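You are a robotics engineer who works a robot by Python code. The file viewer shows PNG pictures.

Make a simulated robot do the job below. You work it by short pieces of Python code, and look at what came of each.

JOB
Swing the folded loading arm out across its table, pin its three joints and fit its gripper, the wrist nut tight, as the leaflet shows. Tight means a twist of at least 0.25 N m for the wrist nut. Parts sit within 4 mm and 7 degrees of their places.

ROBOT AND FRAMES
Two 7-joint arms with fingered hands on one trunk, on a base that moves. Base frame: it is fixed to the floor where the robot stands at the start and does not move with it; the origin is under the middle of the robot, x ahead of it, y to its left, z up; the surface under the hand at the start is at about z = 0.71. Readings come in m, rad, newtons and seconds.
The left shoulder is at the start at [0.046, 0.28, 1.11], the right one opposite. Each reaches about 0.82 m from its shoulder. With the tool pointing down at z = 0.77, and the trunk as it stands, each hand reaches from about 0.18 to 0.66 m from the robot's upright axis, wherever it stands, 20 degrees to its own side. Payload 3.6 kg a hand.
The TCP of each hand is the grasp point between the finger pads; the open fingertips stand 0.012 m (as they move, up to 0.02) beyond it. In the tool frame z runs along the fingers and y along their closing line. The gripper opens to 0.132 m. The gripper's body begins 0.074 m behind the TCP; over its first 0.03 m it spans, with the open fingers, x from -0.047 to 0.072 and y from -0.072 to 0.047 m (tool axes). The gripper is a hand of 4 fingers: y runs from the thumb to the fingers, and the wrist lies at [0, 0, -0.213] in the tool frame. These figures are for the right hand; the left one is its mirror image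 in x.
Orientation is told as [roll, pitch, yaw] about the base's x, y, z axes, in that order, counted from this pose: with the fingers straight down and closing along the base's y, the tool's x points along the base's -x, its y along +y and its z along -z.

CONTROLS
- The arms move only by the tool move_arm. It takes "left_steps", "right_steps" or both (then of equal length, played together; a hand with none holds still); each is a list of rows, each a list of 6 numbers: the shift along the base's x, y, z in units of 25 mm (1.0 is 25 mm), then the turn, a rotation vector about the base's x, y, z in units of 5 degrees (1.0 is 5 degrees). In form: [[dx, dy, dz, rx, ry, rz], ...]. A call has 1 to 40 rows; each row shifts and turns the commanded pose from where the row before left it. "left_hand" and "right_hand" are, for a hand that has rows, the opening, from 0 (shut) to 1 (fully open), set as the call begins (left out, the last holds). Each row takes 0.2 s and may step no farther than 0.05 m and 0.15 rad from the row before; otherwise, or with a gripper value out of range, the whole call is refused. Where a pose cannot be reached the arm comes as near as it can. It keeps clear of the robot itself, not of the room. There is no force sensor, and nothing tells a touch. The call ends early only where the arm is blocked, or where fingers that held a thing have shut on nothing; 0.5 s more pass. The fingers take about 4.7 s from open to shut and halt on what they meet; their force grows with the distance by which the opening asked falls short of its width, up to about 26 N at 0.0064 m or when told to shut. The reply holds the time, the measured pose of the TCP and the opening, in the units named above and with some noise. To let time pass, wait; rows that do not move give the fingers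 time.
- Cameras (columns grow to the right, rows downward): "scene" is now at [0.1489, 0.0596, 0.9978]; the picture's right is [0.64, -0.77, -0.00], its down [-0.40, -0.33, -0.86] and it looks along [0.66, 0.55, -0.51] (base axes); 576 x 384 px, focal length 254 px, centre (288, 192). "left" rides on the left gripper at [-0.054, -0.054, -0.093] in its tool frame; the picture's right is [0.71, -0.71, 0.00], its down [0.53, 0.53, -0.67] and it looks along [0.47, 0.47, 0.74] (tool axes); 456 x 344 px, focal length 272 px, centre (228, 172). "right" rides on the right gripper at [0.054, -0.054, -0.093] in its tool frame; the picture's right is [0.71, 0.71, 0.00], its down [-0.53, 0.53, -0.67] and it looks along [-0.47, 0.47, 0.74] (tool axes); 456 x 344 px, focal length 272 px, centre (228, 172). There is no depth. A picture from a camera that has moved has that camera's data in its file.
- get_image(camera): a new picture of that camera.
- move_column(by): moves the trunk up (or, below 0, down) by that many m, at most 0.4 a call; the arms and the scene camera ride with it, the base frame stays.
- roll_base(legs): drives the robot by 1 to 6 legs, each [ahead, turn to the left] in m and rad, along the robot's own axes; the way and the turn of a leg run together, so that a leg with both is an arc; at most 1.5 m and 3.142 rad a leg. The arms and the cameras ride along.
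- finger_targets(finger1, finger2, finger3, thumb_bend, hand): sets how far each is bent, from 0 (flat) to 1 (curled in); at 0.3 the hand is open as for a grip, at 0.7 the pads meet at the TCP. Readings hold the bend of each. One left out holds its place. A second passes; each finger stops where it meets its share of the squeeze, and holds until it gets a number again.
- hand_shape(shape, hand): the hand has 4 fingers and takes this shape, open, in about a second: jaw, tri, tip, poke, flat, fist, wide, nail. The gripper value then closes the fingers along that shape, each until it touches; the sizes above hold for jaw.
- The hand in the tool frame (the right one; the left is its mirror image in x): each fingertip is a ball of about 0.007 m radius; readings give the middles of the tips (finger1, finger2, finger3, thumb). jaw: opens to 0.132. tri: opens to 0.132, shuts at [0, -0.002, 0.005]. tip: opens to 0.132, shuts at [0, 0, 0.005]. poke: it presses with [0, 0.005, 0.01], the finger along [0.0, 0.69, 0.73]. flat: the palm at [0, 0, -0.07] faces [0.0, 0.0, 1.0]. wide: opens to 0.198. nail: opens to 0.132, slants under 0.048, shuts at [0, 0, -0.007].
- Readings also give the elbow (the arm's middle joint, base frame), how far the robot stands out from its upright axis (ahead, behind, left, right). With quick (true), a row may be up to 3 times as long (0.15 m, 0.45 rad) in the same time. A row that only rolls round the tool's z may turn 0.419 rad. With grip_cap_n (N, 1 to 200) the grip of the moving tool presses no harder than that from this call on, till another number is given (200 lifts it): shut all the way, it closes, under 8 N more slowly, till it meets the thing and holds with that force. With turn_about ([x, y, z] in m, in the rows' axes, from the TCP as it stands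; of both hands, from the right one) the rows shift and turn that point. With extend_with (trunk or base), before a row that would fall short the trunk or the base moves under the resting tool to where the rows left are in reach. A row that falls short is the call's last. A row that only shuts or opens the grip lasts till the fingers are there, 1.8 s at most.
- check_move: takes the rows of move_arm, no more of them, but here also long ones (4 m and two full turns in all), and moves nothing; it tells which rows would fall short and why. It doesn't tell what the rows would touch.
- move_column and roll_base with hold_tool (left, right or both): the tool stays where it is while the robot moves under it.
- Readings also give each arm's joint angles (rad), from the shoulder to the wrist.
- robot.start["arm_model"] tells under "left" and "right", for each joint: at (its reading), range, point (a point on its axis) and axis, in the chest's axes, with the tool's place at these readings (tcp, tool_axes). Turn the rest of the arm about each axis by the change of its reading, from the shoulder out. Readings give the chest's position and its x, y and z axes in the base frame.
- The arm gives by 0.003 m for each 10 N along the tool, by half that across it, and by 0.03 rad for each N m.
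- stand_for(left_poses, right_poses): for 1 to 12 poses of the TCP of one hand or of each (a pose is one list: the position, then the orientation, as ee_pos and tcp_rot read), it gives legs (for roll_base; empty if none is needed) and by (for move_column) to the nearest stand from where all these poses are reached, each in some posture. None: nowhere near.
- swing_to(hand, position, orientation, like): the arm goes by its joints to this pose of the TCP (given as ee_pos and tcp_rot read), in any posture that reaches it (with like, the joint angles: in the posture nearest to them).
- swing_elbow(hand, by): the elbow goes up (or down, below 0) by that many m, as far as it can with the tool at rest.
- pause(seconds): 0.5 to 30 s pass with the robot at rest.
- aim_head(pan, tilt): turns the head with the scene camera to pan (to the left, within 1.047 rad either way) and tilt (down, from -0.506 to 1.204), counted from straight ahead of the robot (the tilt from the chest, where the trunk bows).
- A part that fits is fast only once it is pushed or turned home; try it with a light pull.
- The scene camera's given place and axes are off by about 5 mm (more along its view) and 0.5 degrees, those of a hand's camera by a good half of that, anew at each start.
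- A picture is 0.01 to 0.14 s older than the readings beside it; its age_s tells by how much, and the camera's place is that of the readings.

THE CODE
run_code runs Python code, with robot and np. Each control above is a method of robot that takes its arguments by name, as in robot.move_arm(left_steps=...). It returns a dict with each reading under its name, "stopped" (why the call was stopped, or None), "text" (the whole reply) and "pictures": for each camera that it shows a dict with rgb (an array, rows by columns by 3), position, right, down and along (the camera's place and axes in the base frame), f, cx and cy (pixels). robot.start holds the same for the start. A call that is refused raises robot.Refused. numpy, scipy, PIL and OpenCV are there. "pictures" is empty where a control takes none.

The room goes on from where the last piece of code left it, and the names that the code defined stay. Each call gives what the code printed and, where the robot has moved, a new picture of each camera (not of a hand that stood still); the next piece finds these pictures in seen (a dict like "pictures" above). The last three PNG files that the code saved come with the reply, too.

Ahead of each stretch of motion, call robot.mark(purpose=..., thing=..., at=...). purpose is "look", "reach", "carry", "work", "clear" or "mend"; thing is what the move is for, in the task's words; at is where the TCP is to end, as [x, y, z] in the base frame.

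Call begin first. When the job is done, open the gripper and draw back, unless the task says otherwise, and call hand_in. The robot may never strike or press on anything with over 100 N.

Request:
begin()

```text
The code runs in /workdir/runs/start0.
time: 0.0
left_ee_pos: [0.3608, 0.4163, 1.0541]
left_tcp_rot: [-0.001, -0.001, 0.0]
left_gripper_width: 0.1319
left_shape: jaw
left_bend: [0.3, 0.3, 0.3, 0.3]
left_fingertips: [[-0.0729, -0.0002, 0.0043], [-0.0008, 0.0727, 0.0051], [0.0722, -0.0005, 0.0048], [-0.0002, -0.0732, 0.0045]]
left_joint angles: [0.892, 1.536, -0.305, 1.984, -1.29, 1.986, -0.817]
left_elbow: [0.1492, 0.5719, 1.1447]
right_ee_pos: [0.2866, 0.04, 1.0201]
right_tcp_rot: [0.001, 0.0, 0.001]
right_gripper_width: 0.132
right_shape: jaw
right_bend: [0.3, 0.3, 0.3, 0.3]
right_fingertips: [[0.0721, 0.0001, 0.0057], [-0.0008, 0.0711, 0.0048], [-0.0725, -0.0001, 0.0052], [-0.0003, -0.0728, 0.0047]]
right_joint angles: [1.585, 0.18, -0.843, 1.841, 1.621, -2.007, 0.386]
right_elbow: [0.3588, -0.2127, 1.1112]
trunk travel left (down, up): [-0.38, 0.296]
robot x, y, heading: [-0.0009, 0.0011, 0.002]
stands out: [0.442, 0.25, 0.642, 0.349]
chest position: [0.0104, 0.0008, 1.1022]
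chest axes: [[0.9989, 0.0, -0.0476], [0.0, 1.0, -0.0001], [0.0476, 0.0001, 0.9989]]
head pan, tilt: [0.695, 0.539]
at 0 s; pictures: scene, right, left
```

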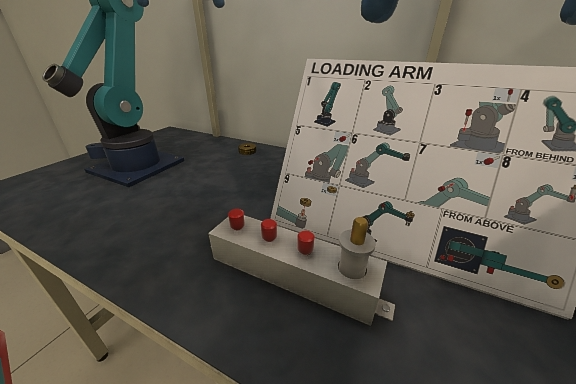

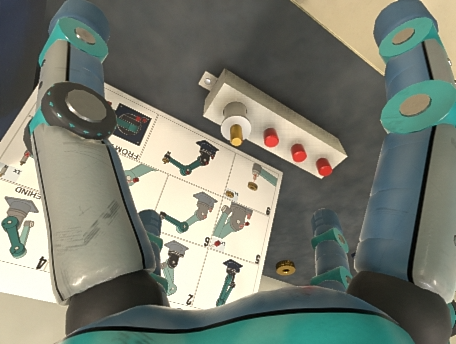

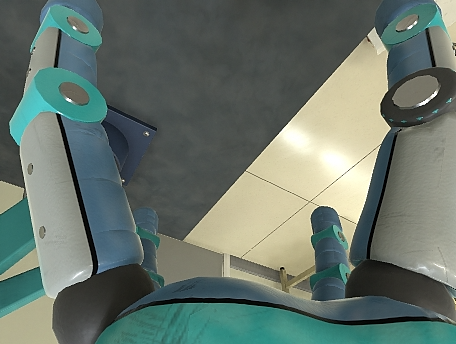

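```python
from PIL import Image
import json
s=robot.start
print(s.keys())
print(s['arm_model'])
for k,p in s['pictures'].items():
    print(k,{a:(np.round(b,4) if a!='rgb' else b.shape) for a,b in p.items()})
def save(p,name,box=None,sc=3):
    im=Image.fromarray(p['rgb'] if isinstance(p,dict) else p)
    if box: im=im.crop(box)
    im=im.resize((int(im.width*sc),int(im.height*sc)),Image.BICUBIC)
    im.save(name)
P0=s['pictures']
save(P0['scene'],'a.png',(270,50,576,320),4)
save(P0['right'],'b.png',(0,60,360,320),3.5)
save(P0['scene'],'c.png',(0,0,288,200),4)
```

```text
dict_keys(['stopped', 'text', 'time', 'left_ee_pos', 'left_tcp_rot', 'left_gripper_width', 'left_shape', 'left_bend', 'left_fingertips', 'left_joint angles', 'left_elbow', 'right_ee_pos', 'right_tcp_rot', 'right_gripper_width', 'right_shape', 'right_bend', 'right_fingertips', 'right_joint angles', 'right_elbow', 'trunk travel left (down, up)', 'robot x, y, heading', 'stands out', 'chest position', 'chest axes', 'head pan, tilt', 'pictures', 'arm_model'])
{'left': {'at': [0.89169, 1.53659, -0.30473, 1.98479, -1.28997, 1.98584, -0.81716], 'range': [[-1.15192, 2.96706], [-0.40143, 2.56563], [-2.56563, 2.56563], [0.03491, 2.51327], [-2.86234, 2.86234], [-2.00713, 2.00713], [-3.00197, 3.00197]], 'point': [[0.019, 0.2145, 0.0015], [0.0347, 0.2803, 0.0086], [0.0586, 0.3705, 0.0164], [0.1382, 0.5733, 0.0493], [0.2143, 0.5382, 0.0975], [0.3411, 0.4156, 0.1826], [0.3437, 0.4156, 0.1277]], 'axis': [[0.0002, -0.9553, -0.2956], [0.6275, -0.23, 0.7439], [-0.2552, -0.9634, -0.0826], [0.5135, -0.0626, -0.8558], [-0.6474, 0.6263, -0.4343], [0.6834, 0.7293, 0.0329], [-0.0477, -0.0004, 0.9989]], 'slides': [False, False, False, False, False, False, False], 'tcp': [0.3512, 0.4157, -0.0301], 'tool_axes': [[-0.9989, -0.0001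, -0.0477], [-0.0001, 1.0, 0.0004], [0.0477, 0.0004, -0.9989]]}, 'right': {'at': [1.58493, 0.18047, -0.84247, 1.84097, 1.62193, -2.00678, 0.38519], 'range': [[-1.15192, 2.96706], [-0.40143, 2.56563], [-2.56563, 2.56563], [0.03491, 2.51327], [-2.86234, 2.86234], [-2.00713, 2.00713], [-3.00197, 3.00197]], 'point': [[0.019, -0.2147, 0.0015], [0.0391, -0.2767, 0.0209], [0.1321, -0.2656, 0.019], [0.346, -0.2134, 0.0265], [0.3399, -0.1257, 0.0666], [0.2694, 0.0388, 0.1461], [0.272, 0.0388, 0.0912]], 'axis': [[-0.0002, -0.9554, 0.2955], [0.015, -0.2954, -0.9553], [0.9928, 0.1181, -0.021], [0.0681, -0.4105, 0.9093], [-0.3602, 0.8399, 0.4061], [0.9257, 0.3757, 0.0441], [0.0474, 0.0005, -0.9989]], 'slides': [False, False, False, False, False, False, False], 'tcp': [0.2795, 0.0389, -0.0665], 'tool_axes': [[-0.9989, 0.0001, -0.0474], [0.0, 1.0, 0.0005], [0.0474, 0.0005, -0.9989]]}}
scene {'position': array([0.1489, 0.0596, 0.9978]), 'right': array([ 6.396e-01, -7.687e-01, -5.000e-04]), 'down': array([-0.396 , -0.329 , -0.8573]), 'along': array([ 0.6589,  0.5485, -0.5148]), 'f': np.float64(253.5), 'cx': np.float64(288.0), 'cy': np.float64(192.0), 'age_s': np.float64(0.035), 'rgb': (384, 576, 3)}
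right {'position': array([ 0.2329, -0.0157,  1.114 ]), 'right': array([-7.075e-01,  7.068e-01,  6.000e-04]), 'down': array([0.5262, 0.5262, 0.6681]), 'along': array([ 0.4718,  0.4729, -0.7442]), 'f': np.float64(272.4), 'cx': np.float64(228.0), 'cy': np.float64(172.0), 'age_s': np.float64(0.013), 'rgb': (344, 456, 3)}
left {'position': array([0.4157, 0.3611, 1.1478]), 'right': array([-7.078e-01, -7.064e-01,  2.000e-04]), 'down': array([-0.5243,  0.5254,  0.6701]), 'along': array([-0.4735,  0.4741, -0.7423]), 'f': np.float64(272.4), 'cx': np.float64(228.0), 'cy': np.float64(172.0), 'age_s': np.float64(0.022), 'rgb': (344, 456, 3)}
at 0 s; pictures: a.png, b.png, c.png
```

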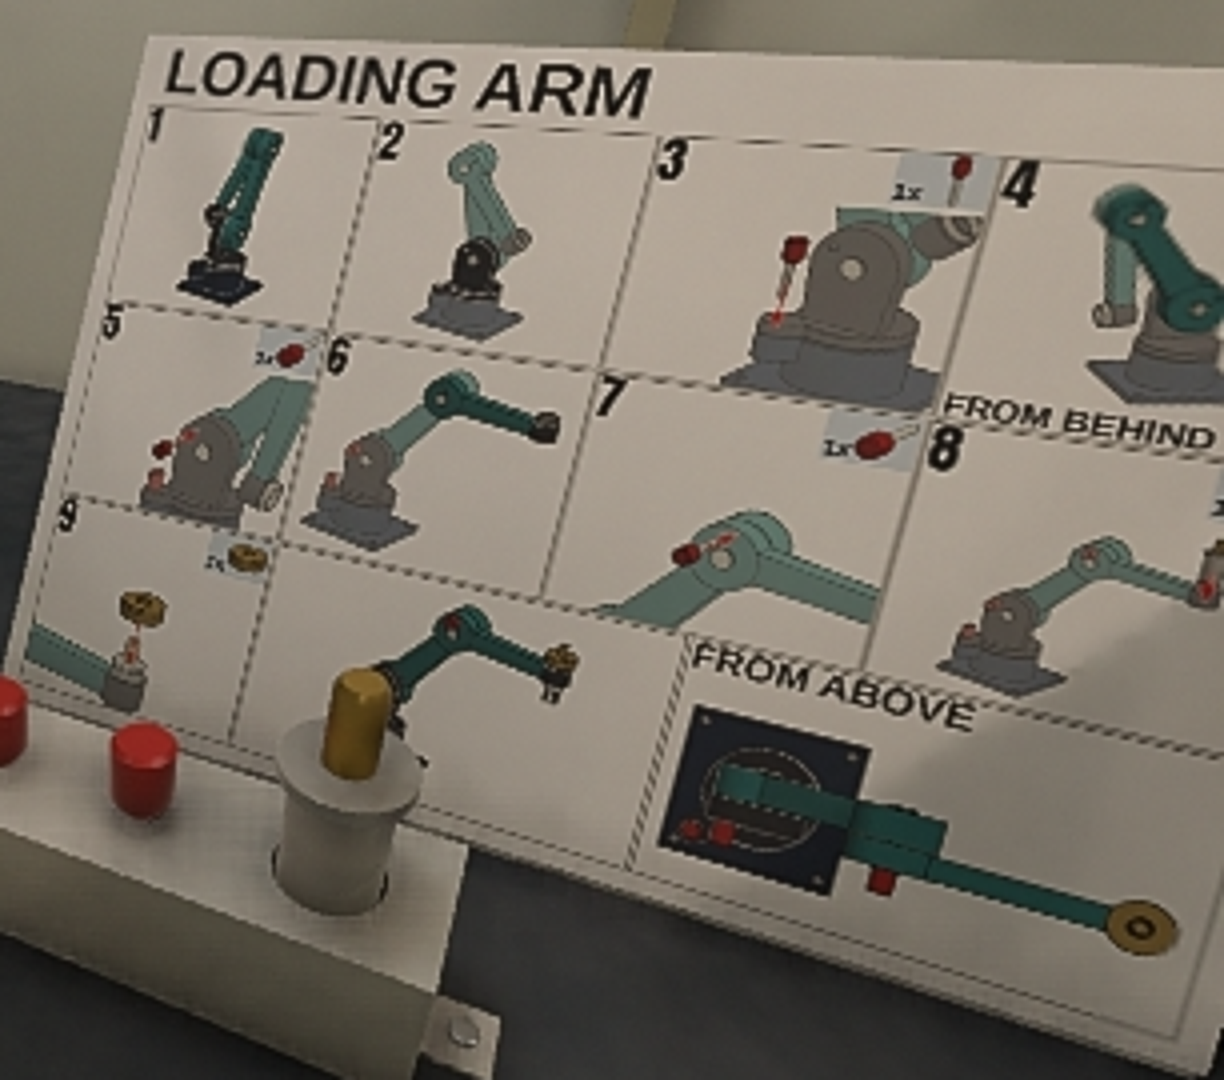

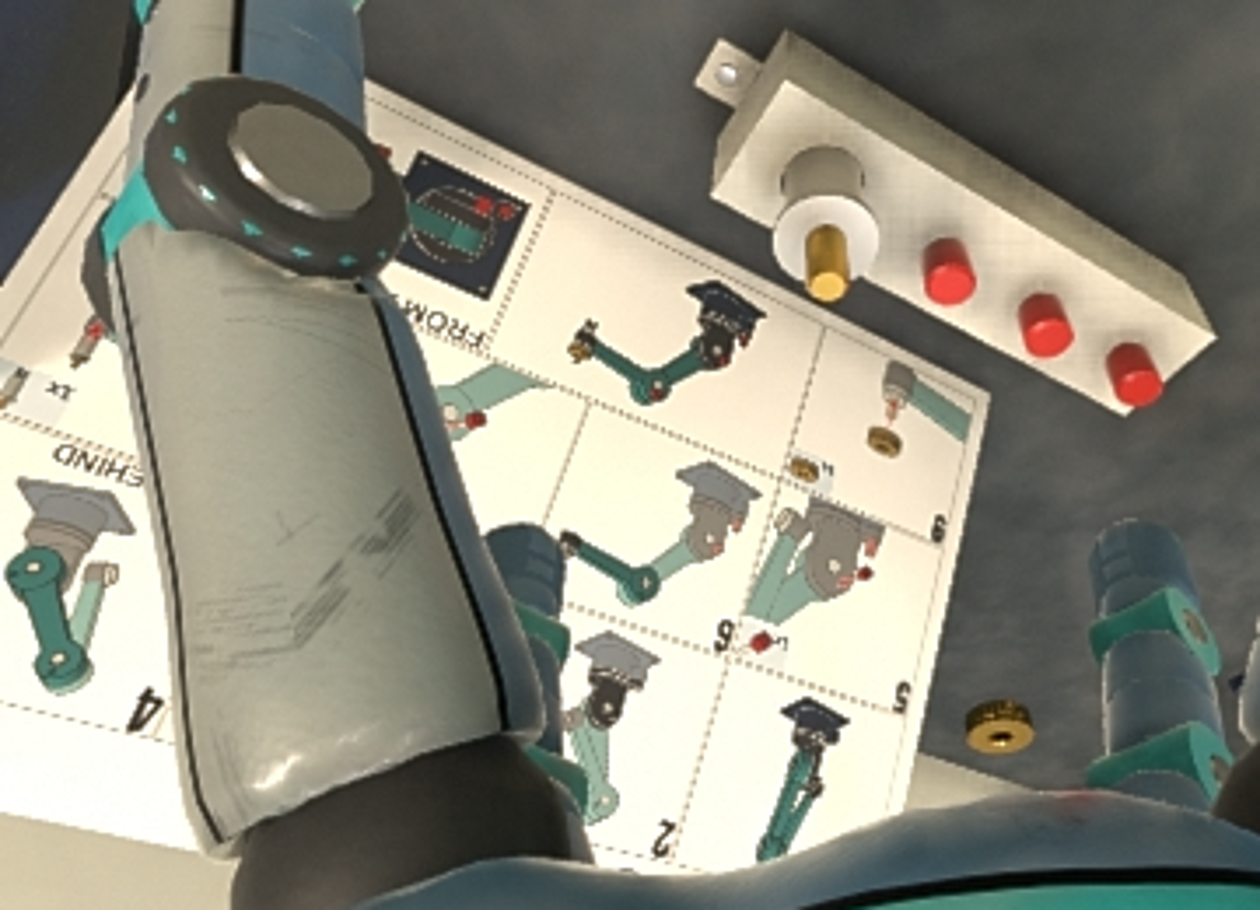

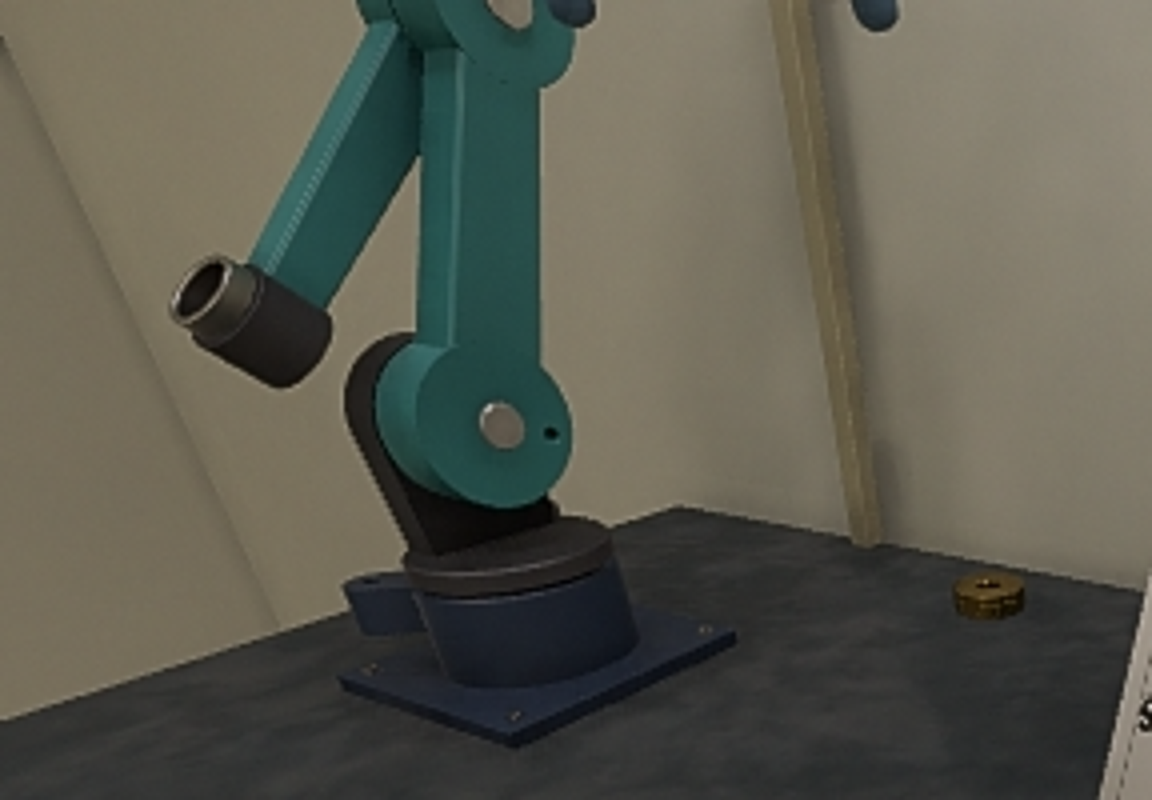

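```python
robot.mark(purpose="look",thing="leaflet",at=list(s['right_ee_pos']))
r=robot.aim_head(pan=0.2,tilt=0.45)
print(r['text'])
def grab(cam,n=6):
    ps=[]
    for i in range(n):
        r=robot.get_image(camera=cam)
        ps.append(r['pictures'][cam])
    p=dict(ps[-1])
    p['rgb']=np.clip(np.mean([q['rgb'].astype(float) for q in ps],0)+.5,0,255).astype(np.uint8)
    for k in ['position','right','down','along']:
        p[k]=np.mean([np.array(q[k]) for q in ps],0)
    return p
L1=grab('scene')
save(L1,'a.png',None,2.5)
robot.mark(purpose="look",thing="loading arm",at=list(s['right_ee_pos']))
r=robot.aim_head(pan=1.047,tilt=0.25)
A1=grab('scene')
save(A1,'b.png',None,2.5)
for p in (L1,A1): print({a:np.round(b,4) for a,b in p.items() if a!='rgb'})
```

```text
time: 1.3
left_ee_pos: [0.3606, 0.4157, 1.0546]
left_tcp_rot: [-0.001, 0.001, 0.0]
left_gripper_width: 0.1319
left_shape: jaw
left_bend: [0.3, 0.3, 0.3, 0.3]
left_fingertips: [[-0.0729, -0.0002, 0.0043], [-0.0008, 0.0727, 0.0051], [0.0722, -0.0005, 0.0048], [-0.0002, -0.0732, 0.0045]]
left_joint angles: [0.894, 1.534, -0.305, 1.986, -1.29, 1.986, -0.815]
left_elbow: [0.1489, 0.5751, 1.1428]
right_ee_pos: [0.2877, 0.0387, 1.0217]
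right_tcp_rot: [0.001, 0.0, 0.001]
right_gripper_width: 0.132
right_shape: jaw
right_bend: [0.3, 0.3, 0.3, 0.3]
right_fingertips: [[0.0721, 0.0001, 0.0057], [-0.0008, 0.0711, 0.0048], [-0.0725, -0.0001, 0.0052], [-0.0003, -0.0728, 0.0047]]
right_joint angles: [1.583, 0.182, -0.843, 1.843, 1.623, -2.007, 0.386]
right_elbow: [0.358, -0.215, 1.1127]
trunk travel left (down, up): [-0.38, 0.296]
robot x, y, heading: [-0.0009, 0.0011, 0.002]
stands out: [0.442, 0.25, 0.642, 0.349]
chest position: [0.0104, 0.0008, 1.1022]
chest axes: [[0.9989, 0.0, -0.0476], [0.0, 1.0, -0.0001], [0.0476, 0.0001, 0.9989]]
head pan, tilt: [0.204, 0.45]
{'position': array([0.1705, 0.0193, 1.0062]), 'right': array([ 2.019e-01, -9.794e-01, -1.000e-04]), 'down': array([-0.4276, -0.0881, -0.8997]), 'along': array([ 0.8811,  0.1817, -0.4366]), 'f': np.float64(253.5), 'cx': np.float64(288.0), 'cy': np.float64(192.0), 'age_s': np.float64(0.037)}
{'position': array([0.1258, 0.0839, 1.0255]), 'right': array([ 8.657e-01, -5.006e-01, -7.000e-04]), 'down': array([-0.1251, -0.2151, -0.9686]), 'along': array([ 0.4847,  0.8385, -0.2488]), 'f': np.float64(253.5), 'cx': np.float64(288.0), 'cy': np.float64(192.0), 'age_s': np.float64(0.037)}
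at 3 s; pictures: scene, a.png, b.png
```

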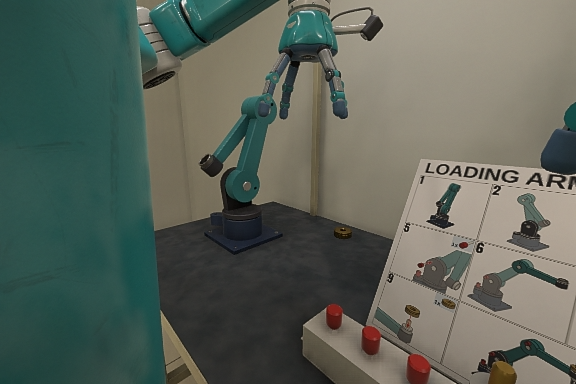

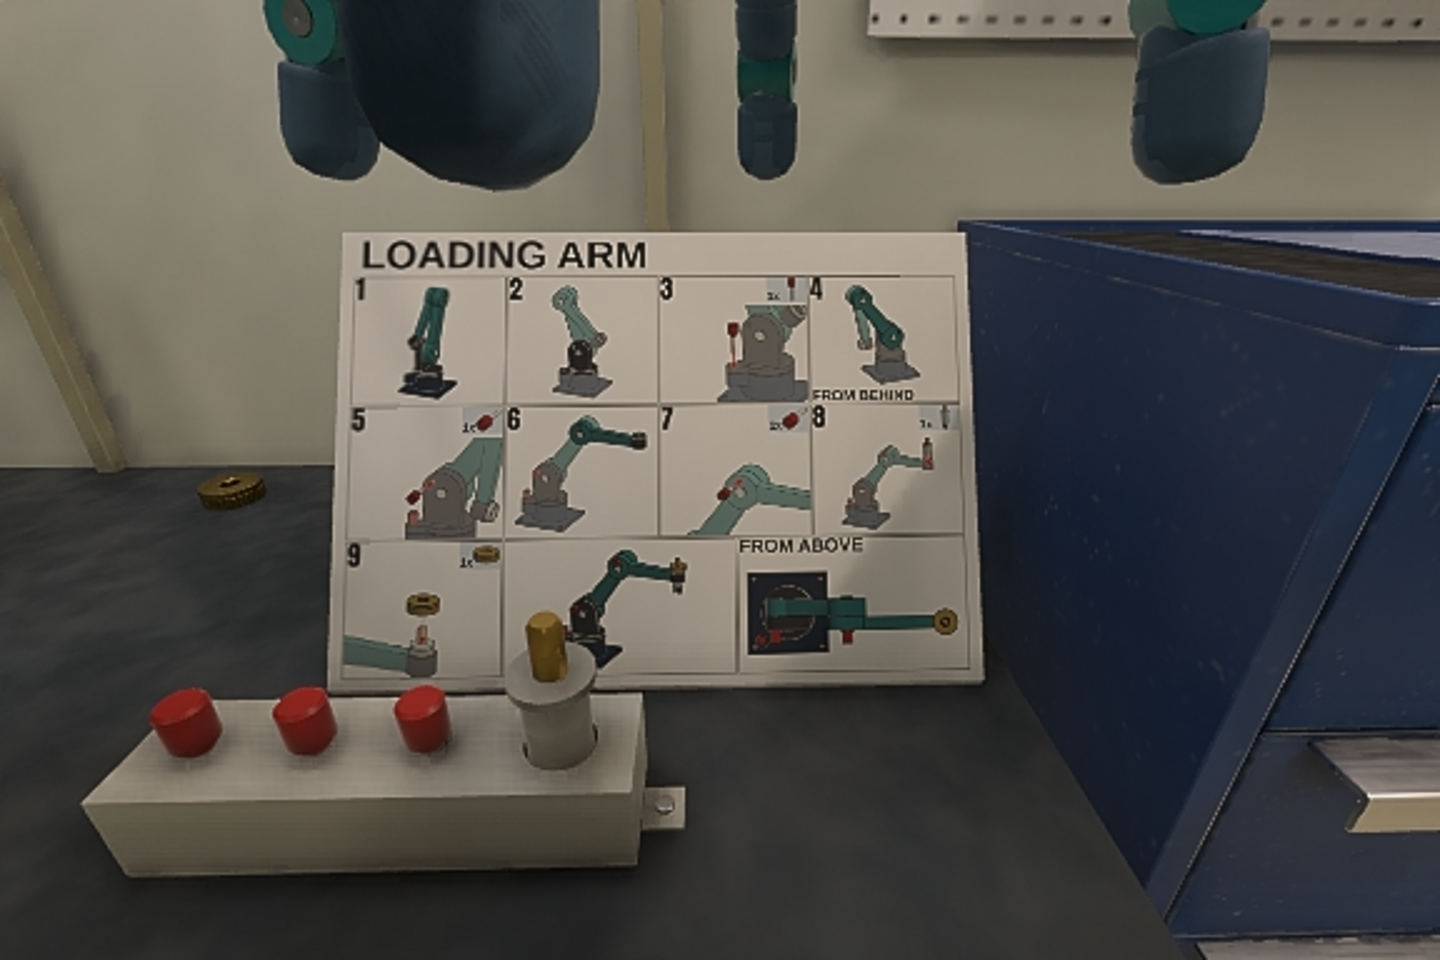

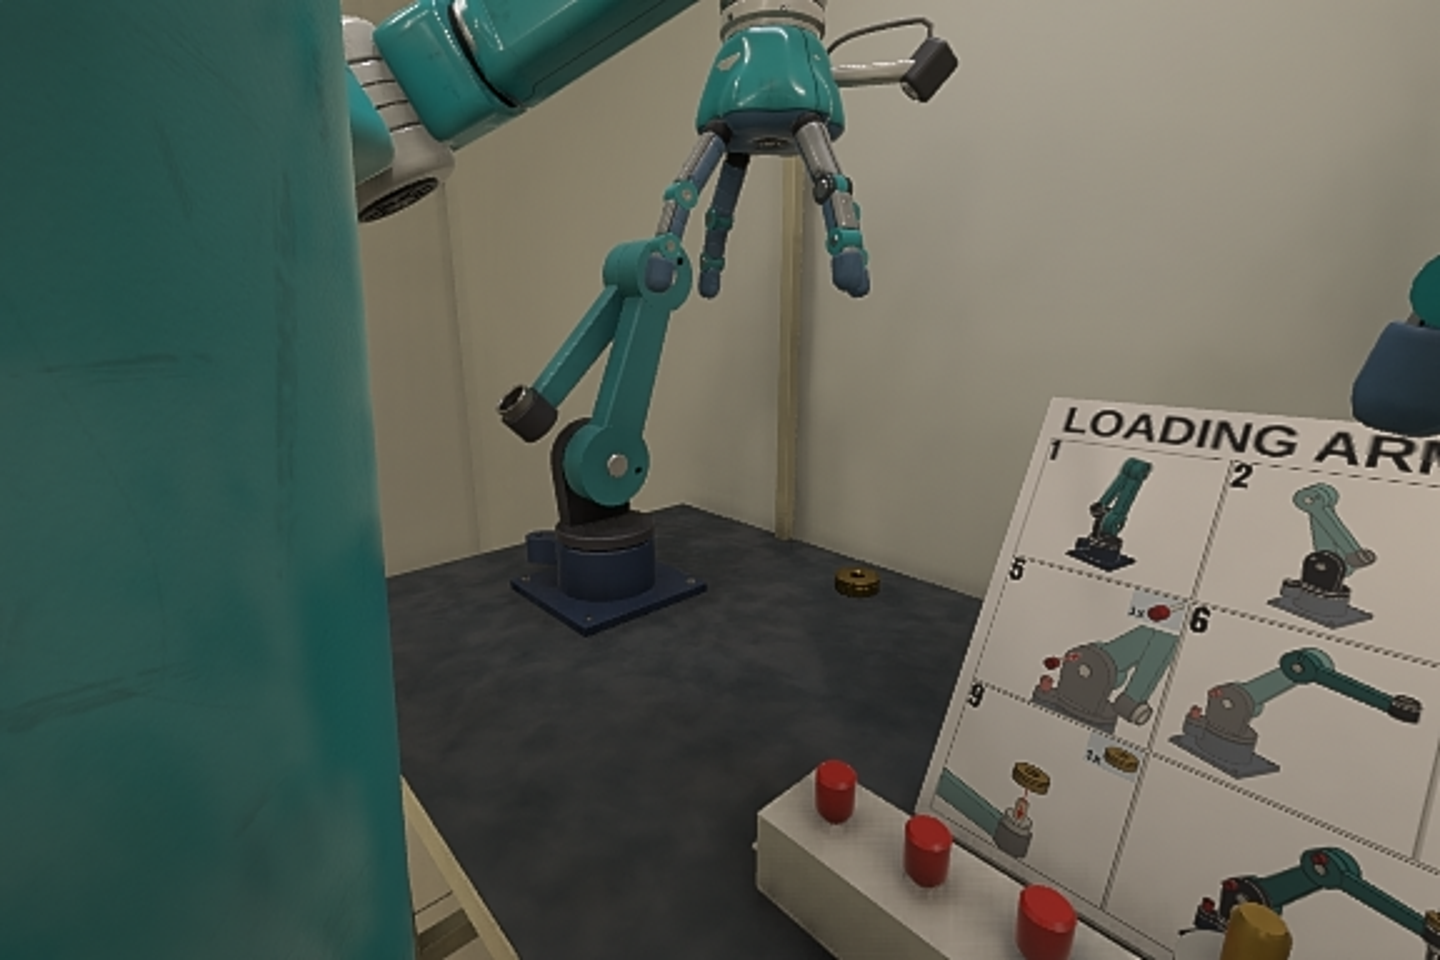

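```python
def save2(p,name,box=None,sc=3,gain=1.0,gamma=1.0):
    a=(p['rgb'] if isinstance(p,dict) else p).astype(float)/255
    a=np.clip(a*gain,0,1)**gamma
    im=Image.fromarray((a*255).astype(np.uint8))
    if box: im=im.crop(box)
    im=im.resize((int(im.width*sc),int(im.height*sc)),Image.LANCZOS)
    im.save(name)
save2(L1,'a.png',(135,105,270,220),9,1.4)
save2(L1,'b.png',(260,105,395,220),9,1.4)
save2(L1,'c.png',(130,210,395,280),5.5,1.4)
```

```text
at 3 s; pictures: a.png, b.png, c.png
```

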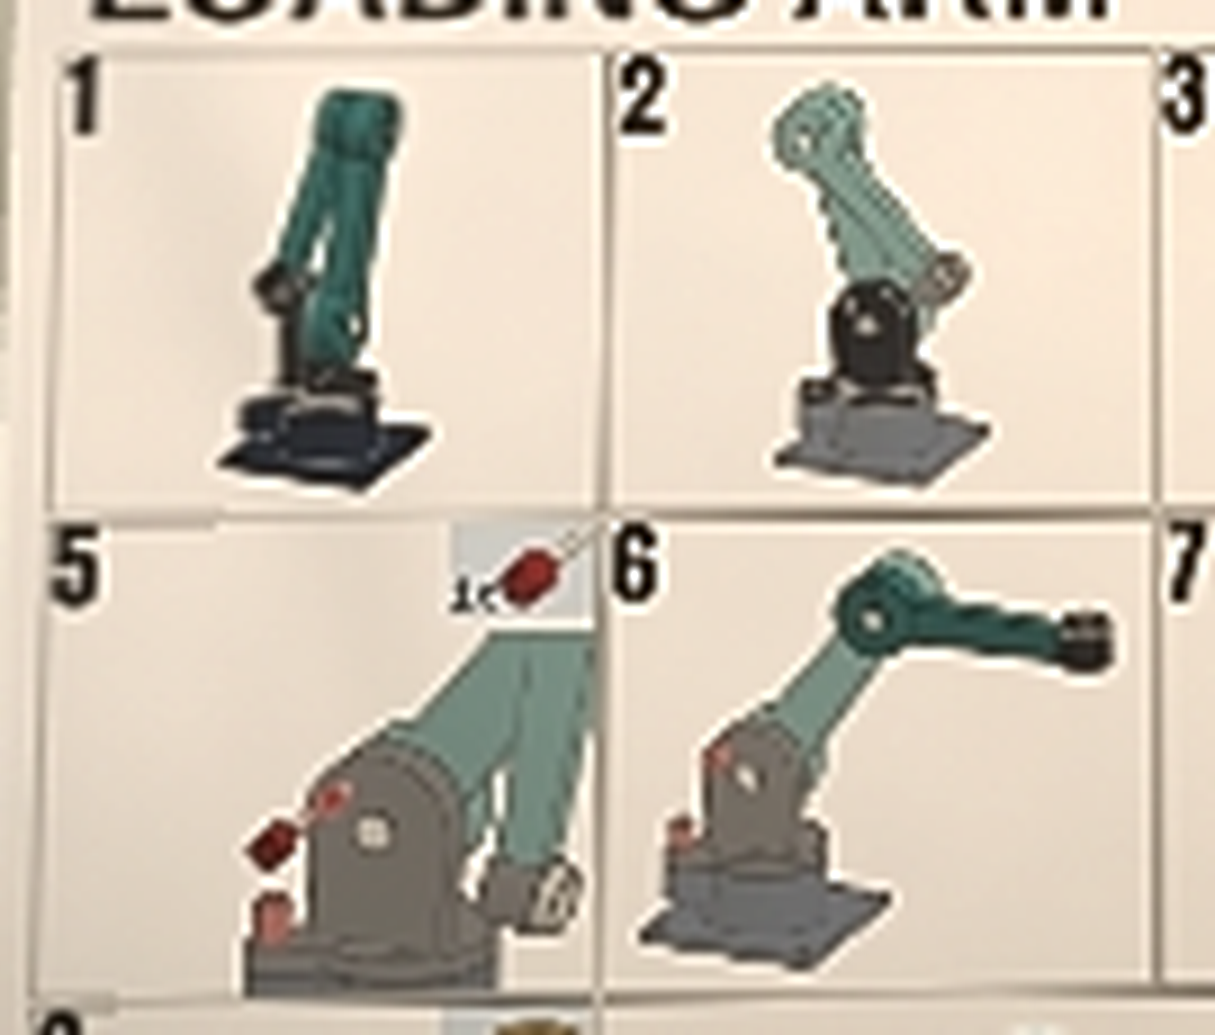

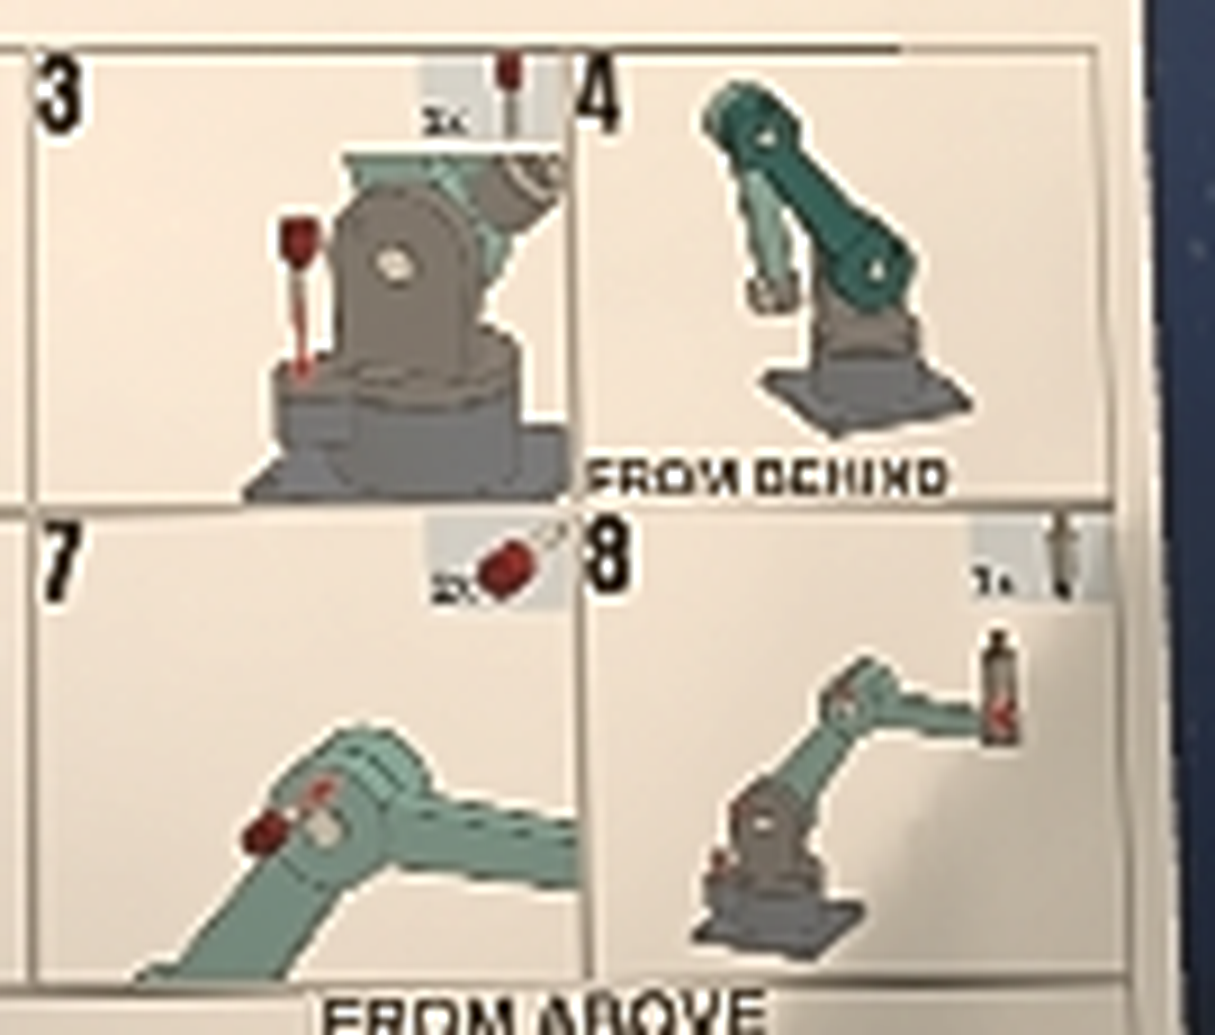

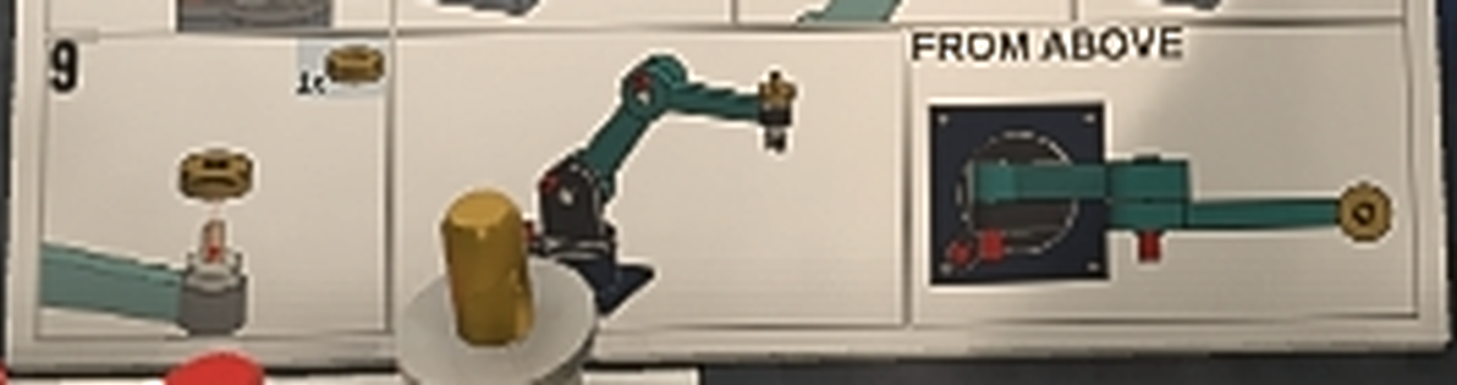

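```python
from scipy.spatial.transform import Rotation as Rot
from scipy.optimize import least_squares
import cv2
np.set_printoptions(precision=4,suppress=True,linewidth=160)
def ray(p,u,v):
    d=np.array(p['along'])+np.array(p['right'])*(u-p['cx'])/p['f']+np.array(p['down'])*(v-p['cy'])/p['f']
    return np.array(p['position']),d/np.linalg.norm(d)
def onz(p,u,v,z):
    o,d=ray(p,u,v); return o+d*(z-o[2])/d[2]
def proj(p,X):
    X=np.atleast_2d(X)-np.array(p['position'])
    w=X@np.array(p['along'])
    return np.stack([p['cx']+p['f']*(X@np.array(p['right']))/w,p['cy']+p['f']*(X@np.array(p['down']))/w],1)
def tri(obs):
    A=np.zeros((3,3));b=np.zeros(3)
    for p,u,v in obs:
        o,d=ray(p,u,v);M=np.eye(3)-np.outer(d,d);A+=M;b+=M@o
    X=np.linalg.solve(A,b)
    return X,[np.round(proj(p,X)[0]-[u,v],1) for p,u,v in obs]
from PIL import ImageDraw
def zoom(p,name,box,sc=8,gain=1.3,gamma=0.8,step=10,pts=None,lines=None):
    a=np.clip(p['rgb'].astype(float)/255*gain,0,1)**gamma
    im=Image.fromarray((a*255).astype(np.uint8)).crop(box)
    im=im.resize((int(im.width*sc),int(im.height*sc)),Image.BICUBIC)
    d=ImageDraw.Draw(im)
    for u in range((box[0]//step+1)*step,box[2],step):
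        x=(u-box[0])*sc; d.line([(x,0),(x,8)],fill=(255,255,0)); d.text((x+2,8),str(u),fill=(255,255,0))
        for v in range((box[1]//step+1)*step,box[3],step):
            y=(v-box[1])*sc; d.ellipse([x-1,y-1,x+1,y+1],fill=(255,255,0))
    for v in range((box[1]//step+1)*step,box[3],step):
        y=(v-box[1])*sc; d.line([(0,y),(8,y)],fill=(255,255,0)); d.text((10,y-5),str(v),fill=(255,255,0))
    if pts is not None:
        for q in proj(p,np.array(pts)):
            x=(q[0]-box[0])*sc;y=(q[1]-box[1])*sc
            d.line([(x-5,y),(x+5,y)],fill=(255,0,255));d.line([(x,y-5),(x,y+5)],fill=(255,0,255))
    if lines is not None:
        for L in lines:
            q=(proj(p,np.array(L))-np.array(box[:2]))*sc
            d.line([tuple(x) for x in q],fill=(255,0,255))
    im.save(name)
R0=grab('right');Lf0=grab('left')
zoom(A1,'a.png',(185,85,305,265),7)
zoom(P0['scene'],'b.png',(35,0,195,195),6)
zoom(Lf0,'c.png',(0,80,200,320),5)
```

```text
at 3 s; pictures: a.png, b.png, c.png
```

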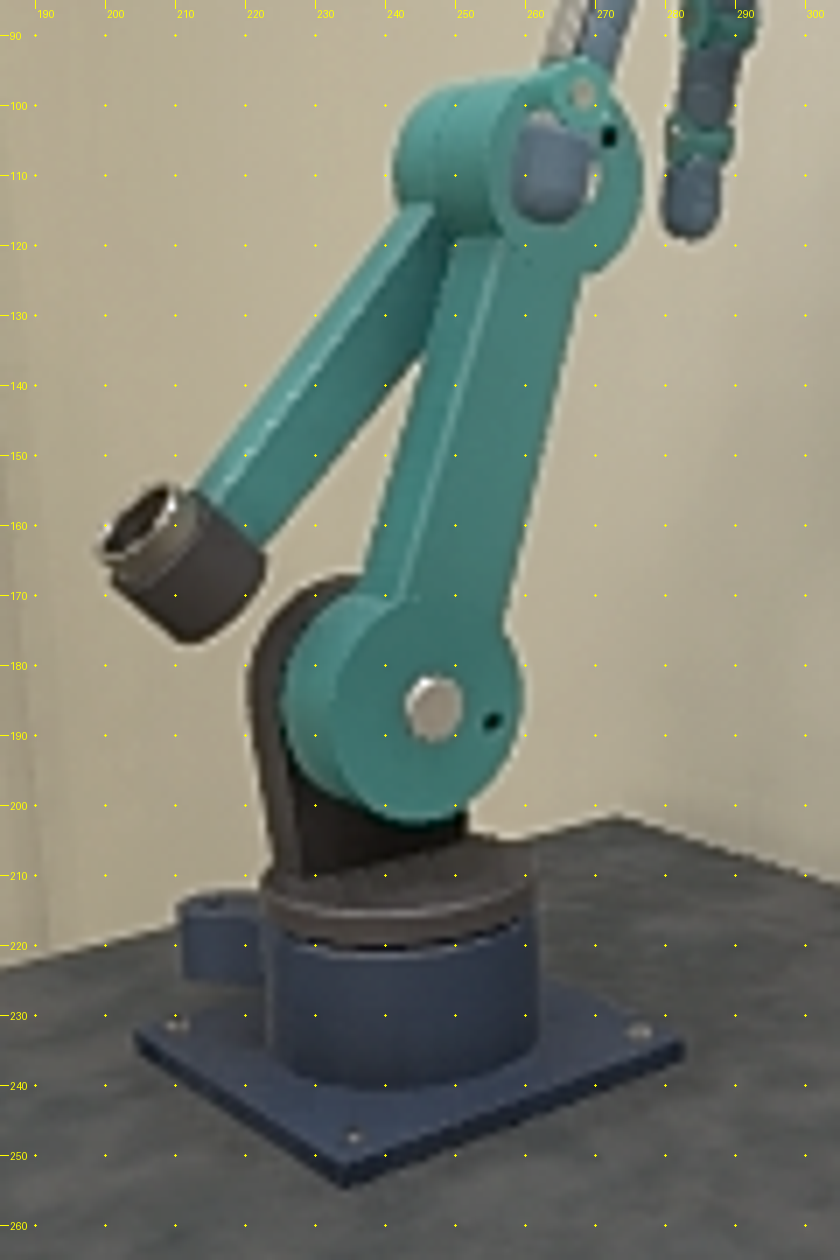

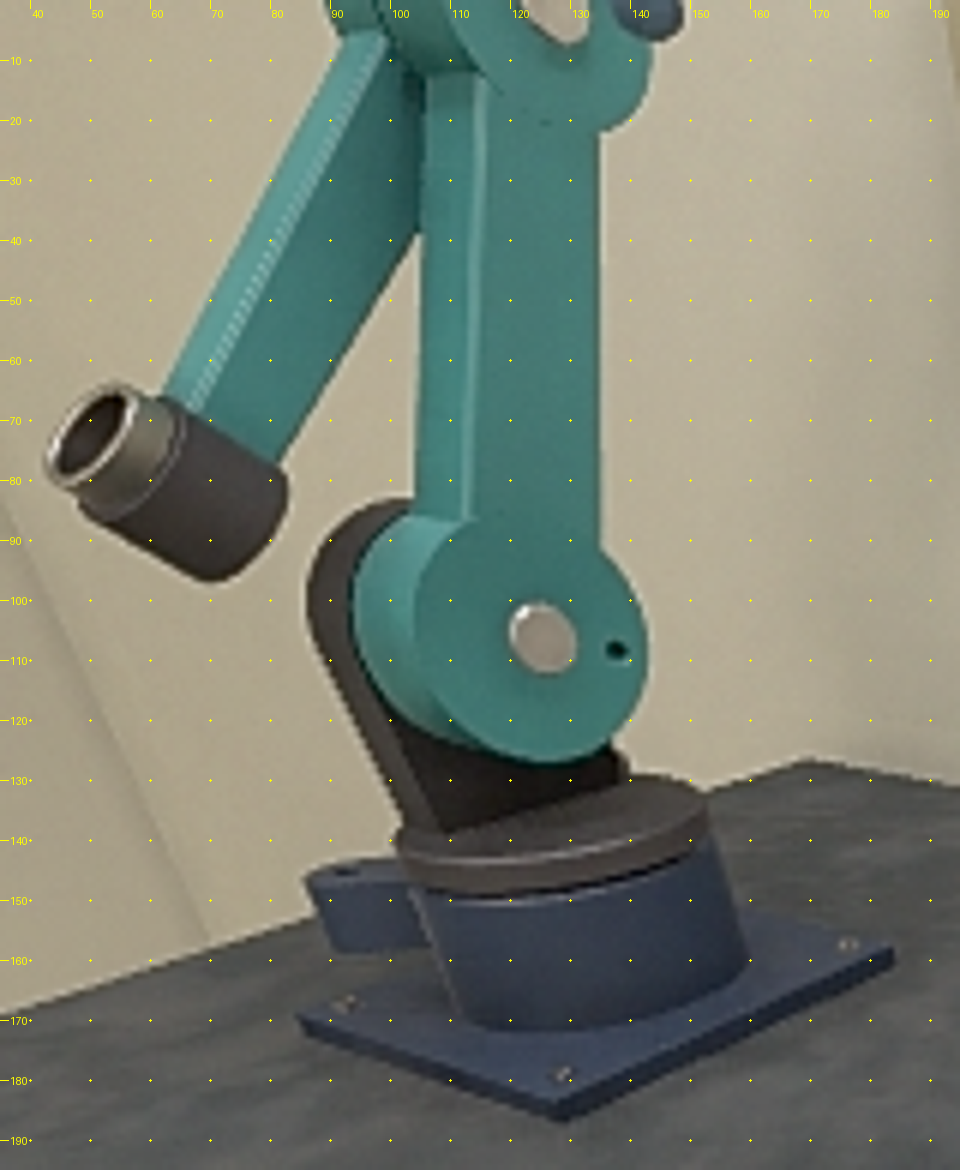

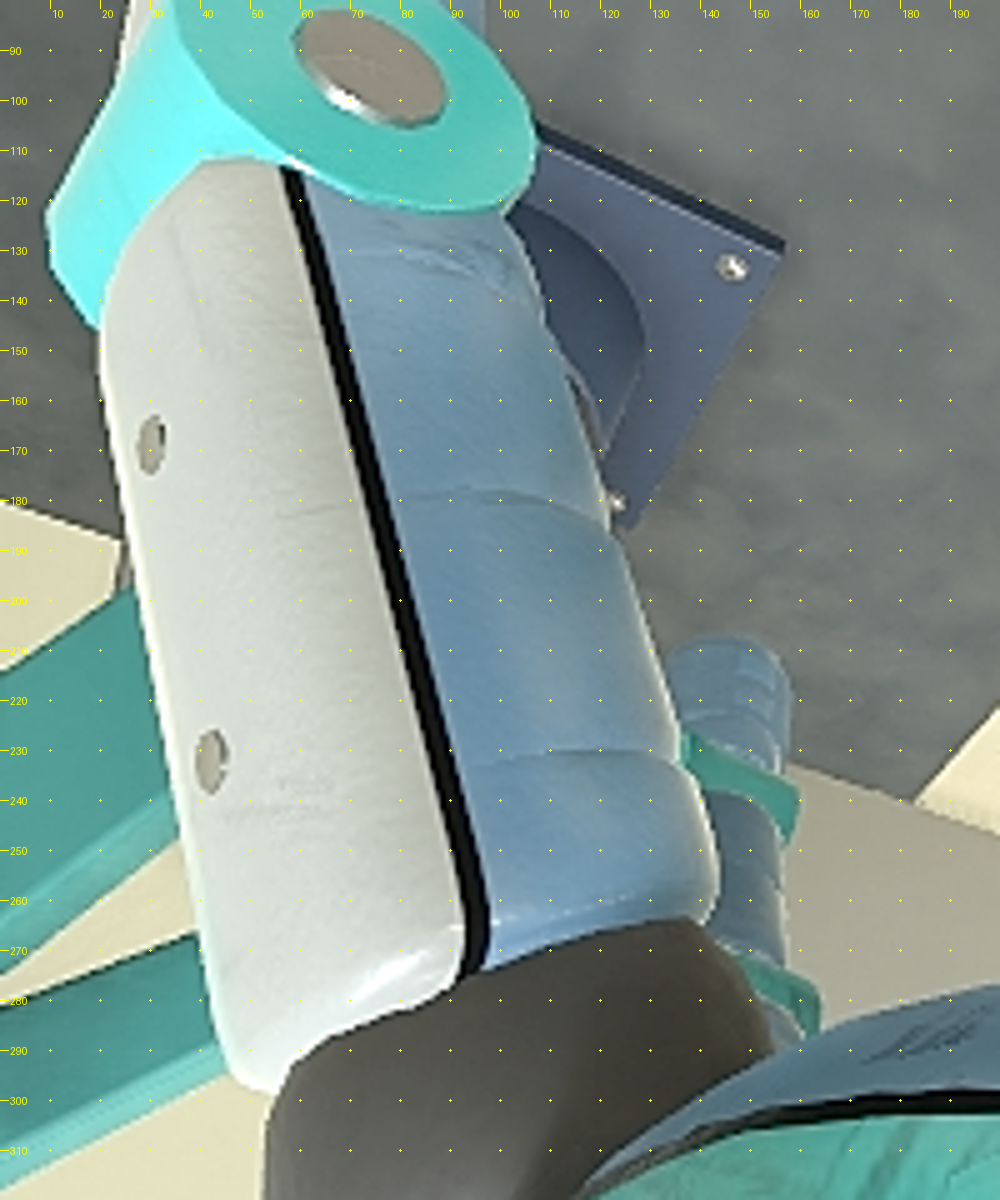

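```python
S0=P0['scene']
print('screw near',tri([(A1,235.5,247.3),(S0,128.7,179),(Lf0,146.5,133.3)]))
print('screw left',tri([(A1,210.3,231.3),(S0,92.5,167),(Lf0,123,180.5)]))
print('corner near bottom',tri([(A1,234.2,255),(S0,129,187),(Lf0,157,128)]))
zoom(L1,'a.png',(25,235,285,360),5)
zoom(R0,'b.png',(190,55,360,190),7,1.0,1.0)
zoom(S0,'c.png',(200,195,400,330),6)
```

```text
screw near (array([0.3145, 0.6803, 0.7171]), [array([1.3, 0.4]), array([0.9, 0.5]), array([0.7, 2.9])])
screw left (array([0.2823, 0.8214, 0.7172]), [array([0.9, 0.3]), array([0.5, 0.5]), array([0.5, 1.8])])
corner near bottom (array([0.3048, 0.6639, 0.7056]), [array([1.3, 0.2]), array([0.9, 0.7]), array([0.7, 2.7])])
at 3 s; pictures: a.png, b.png, c.png
```

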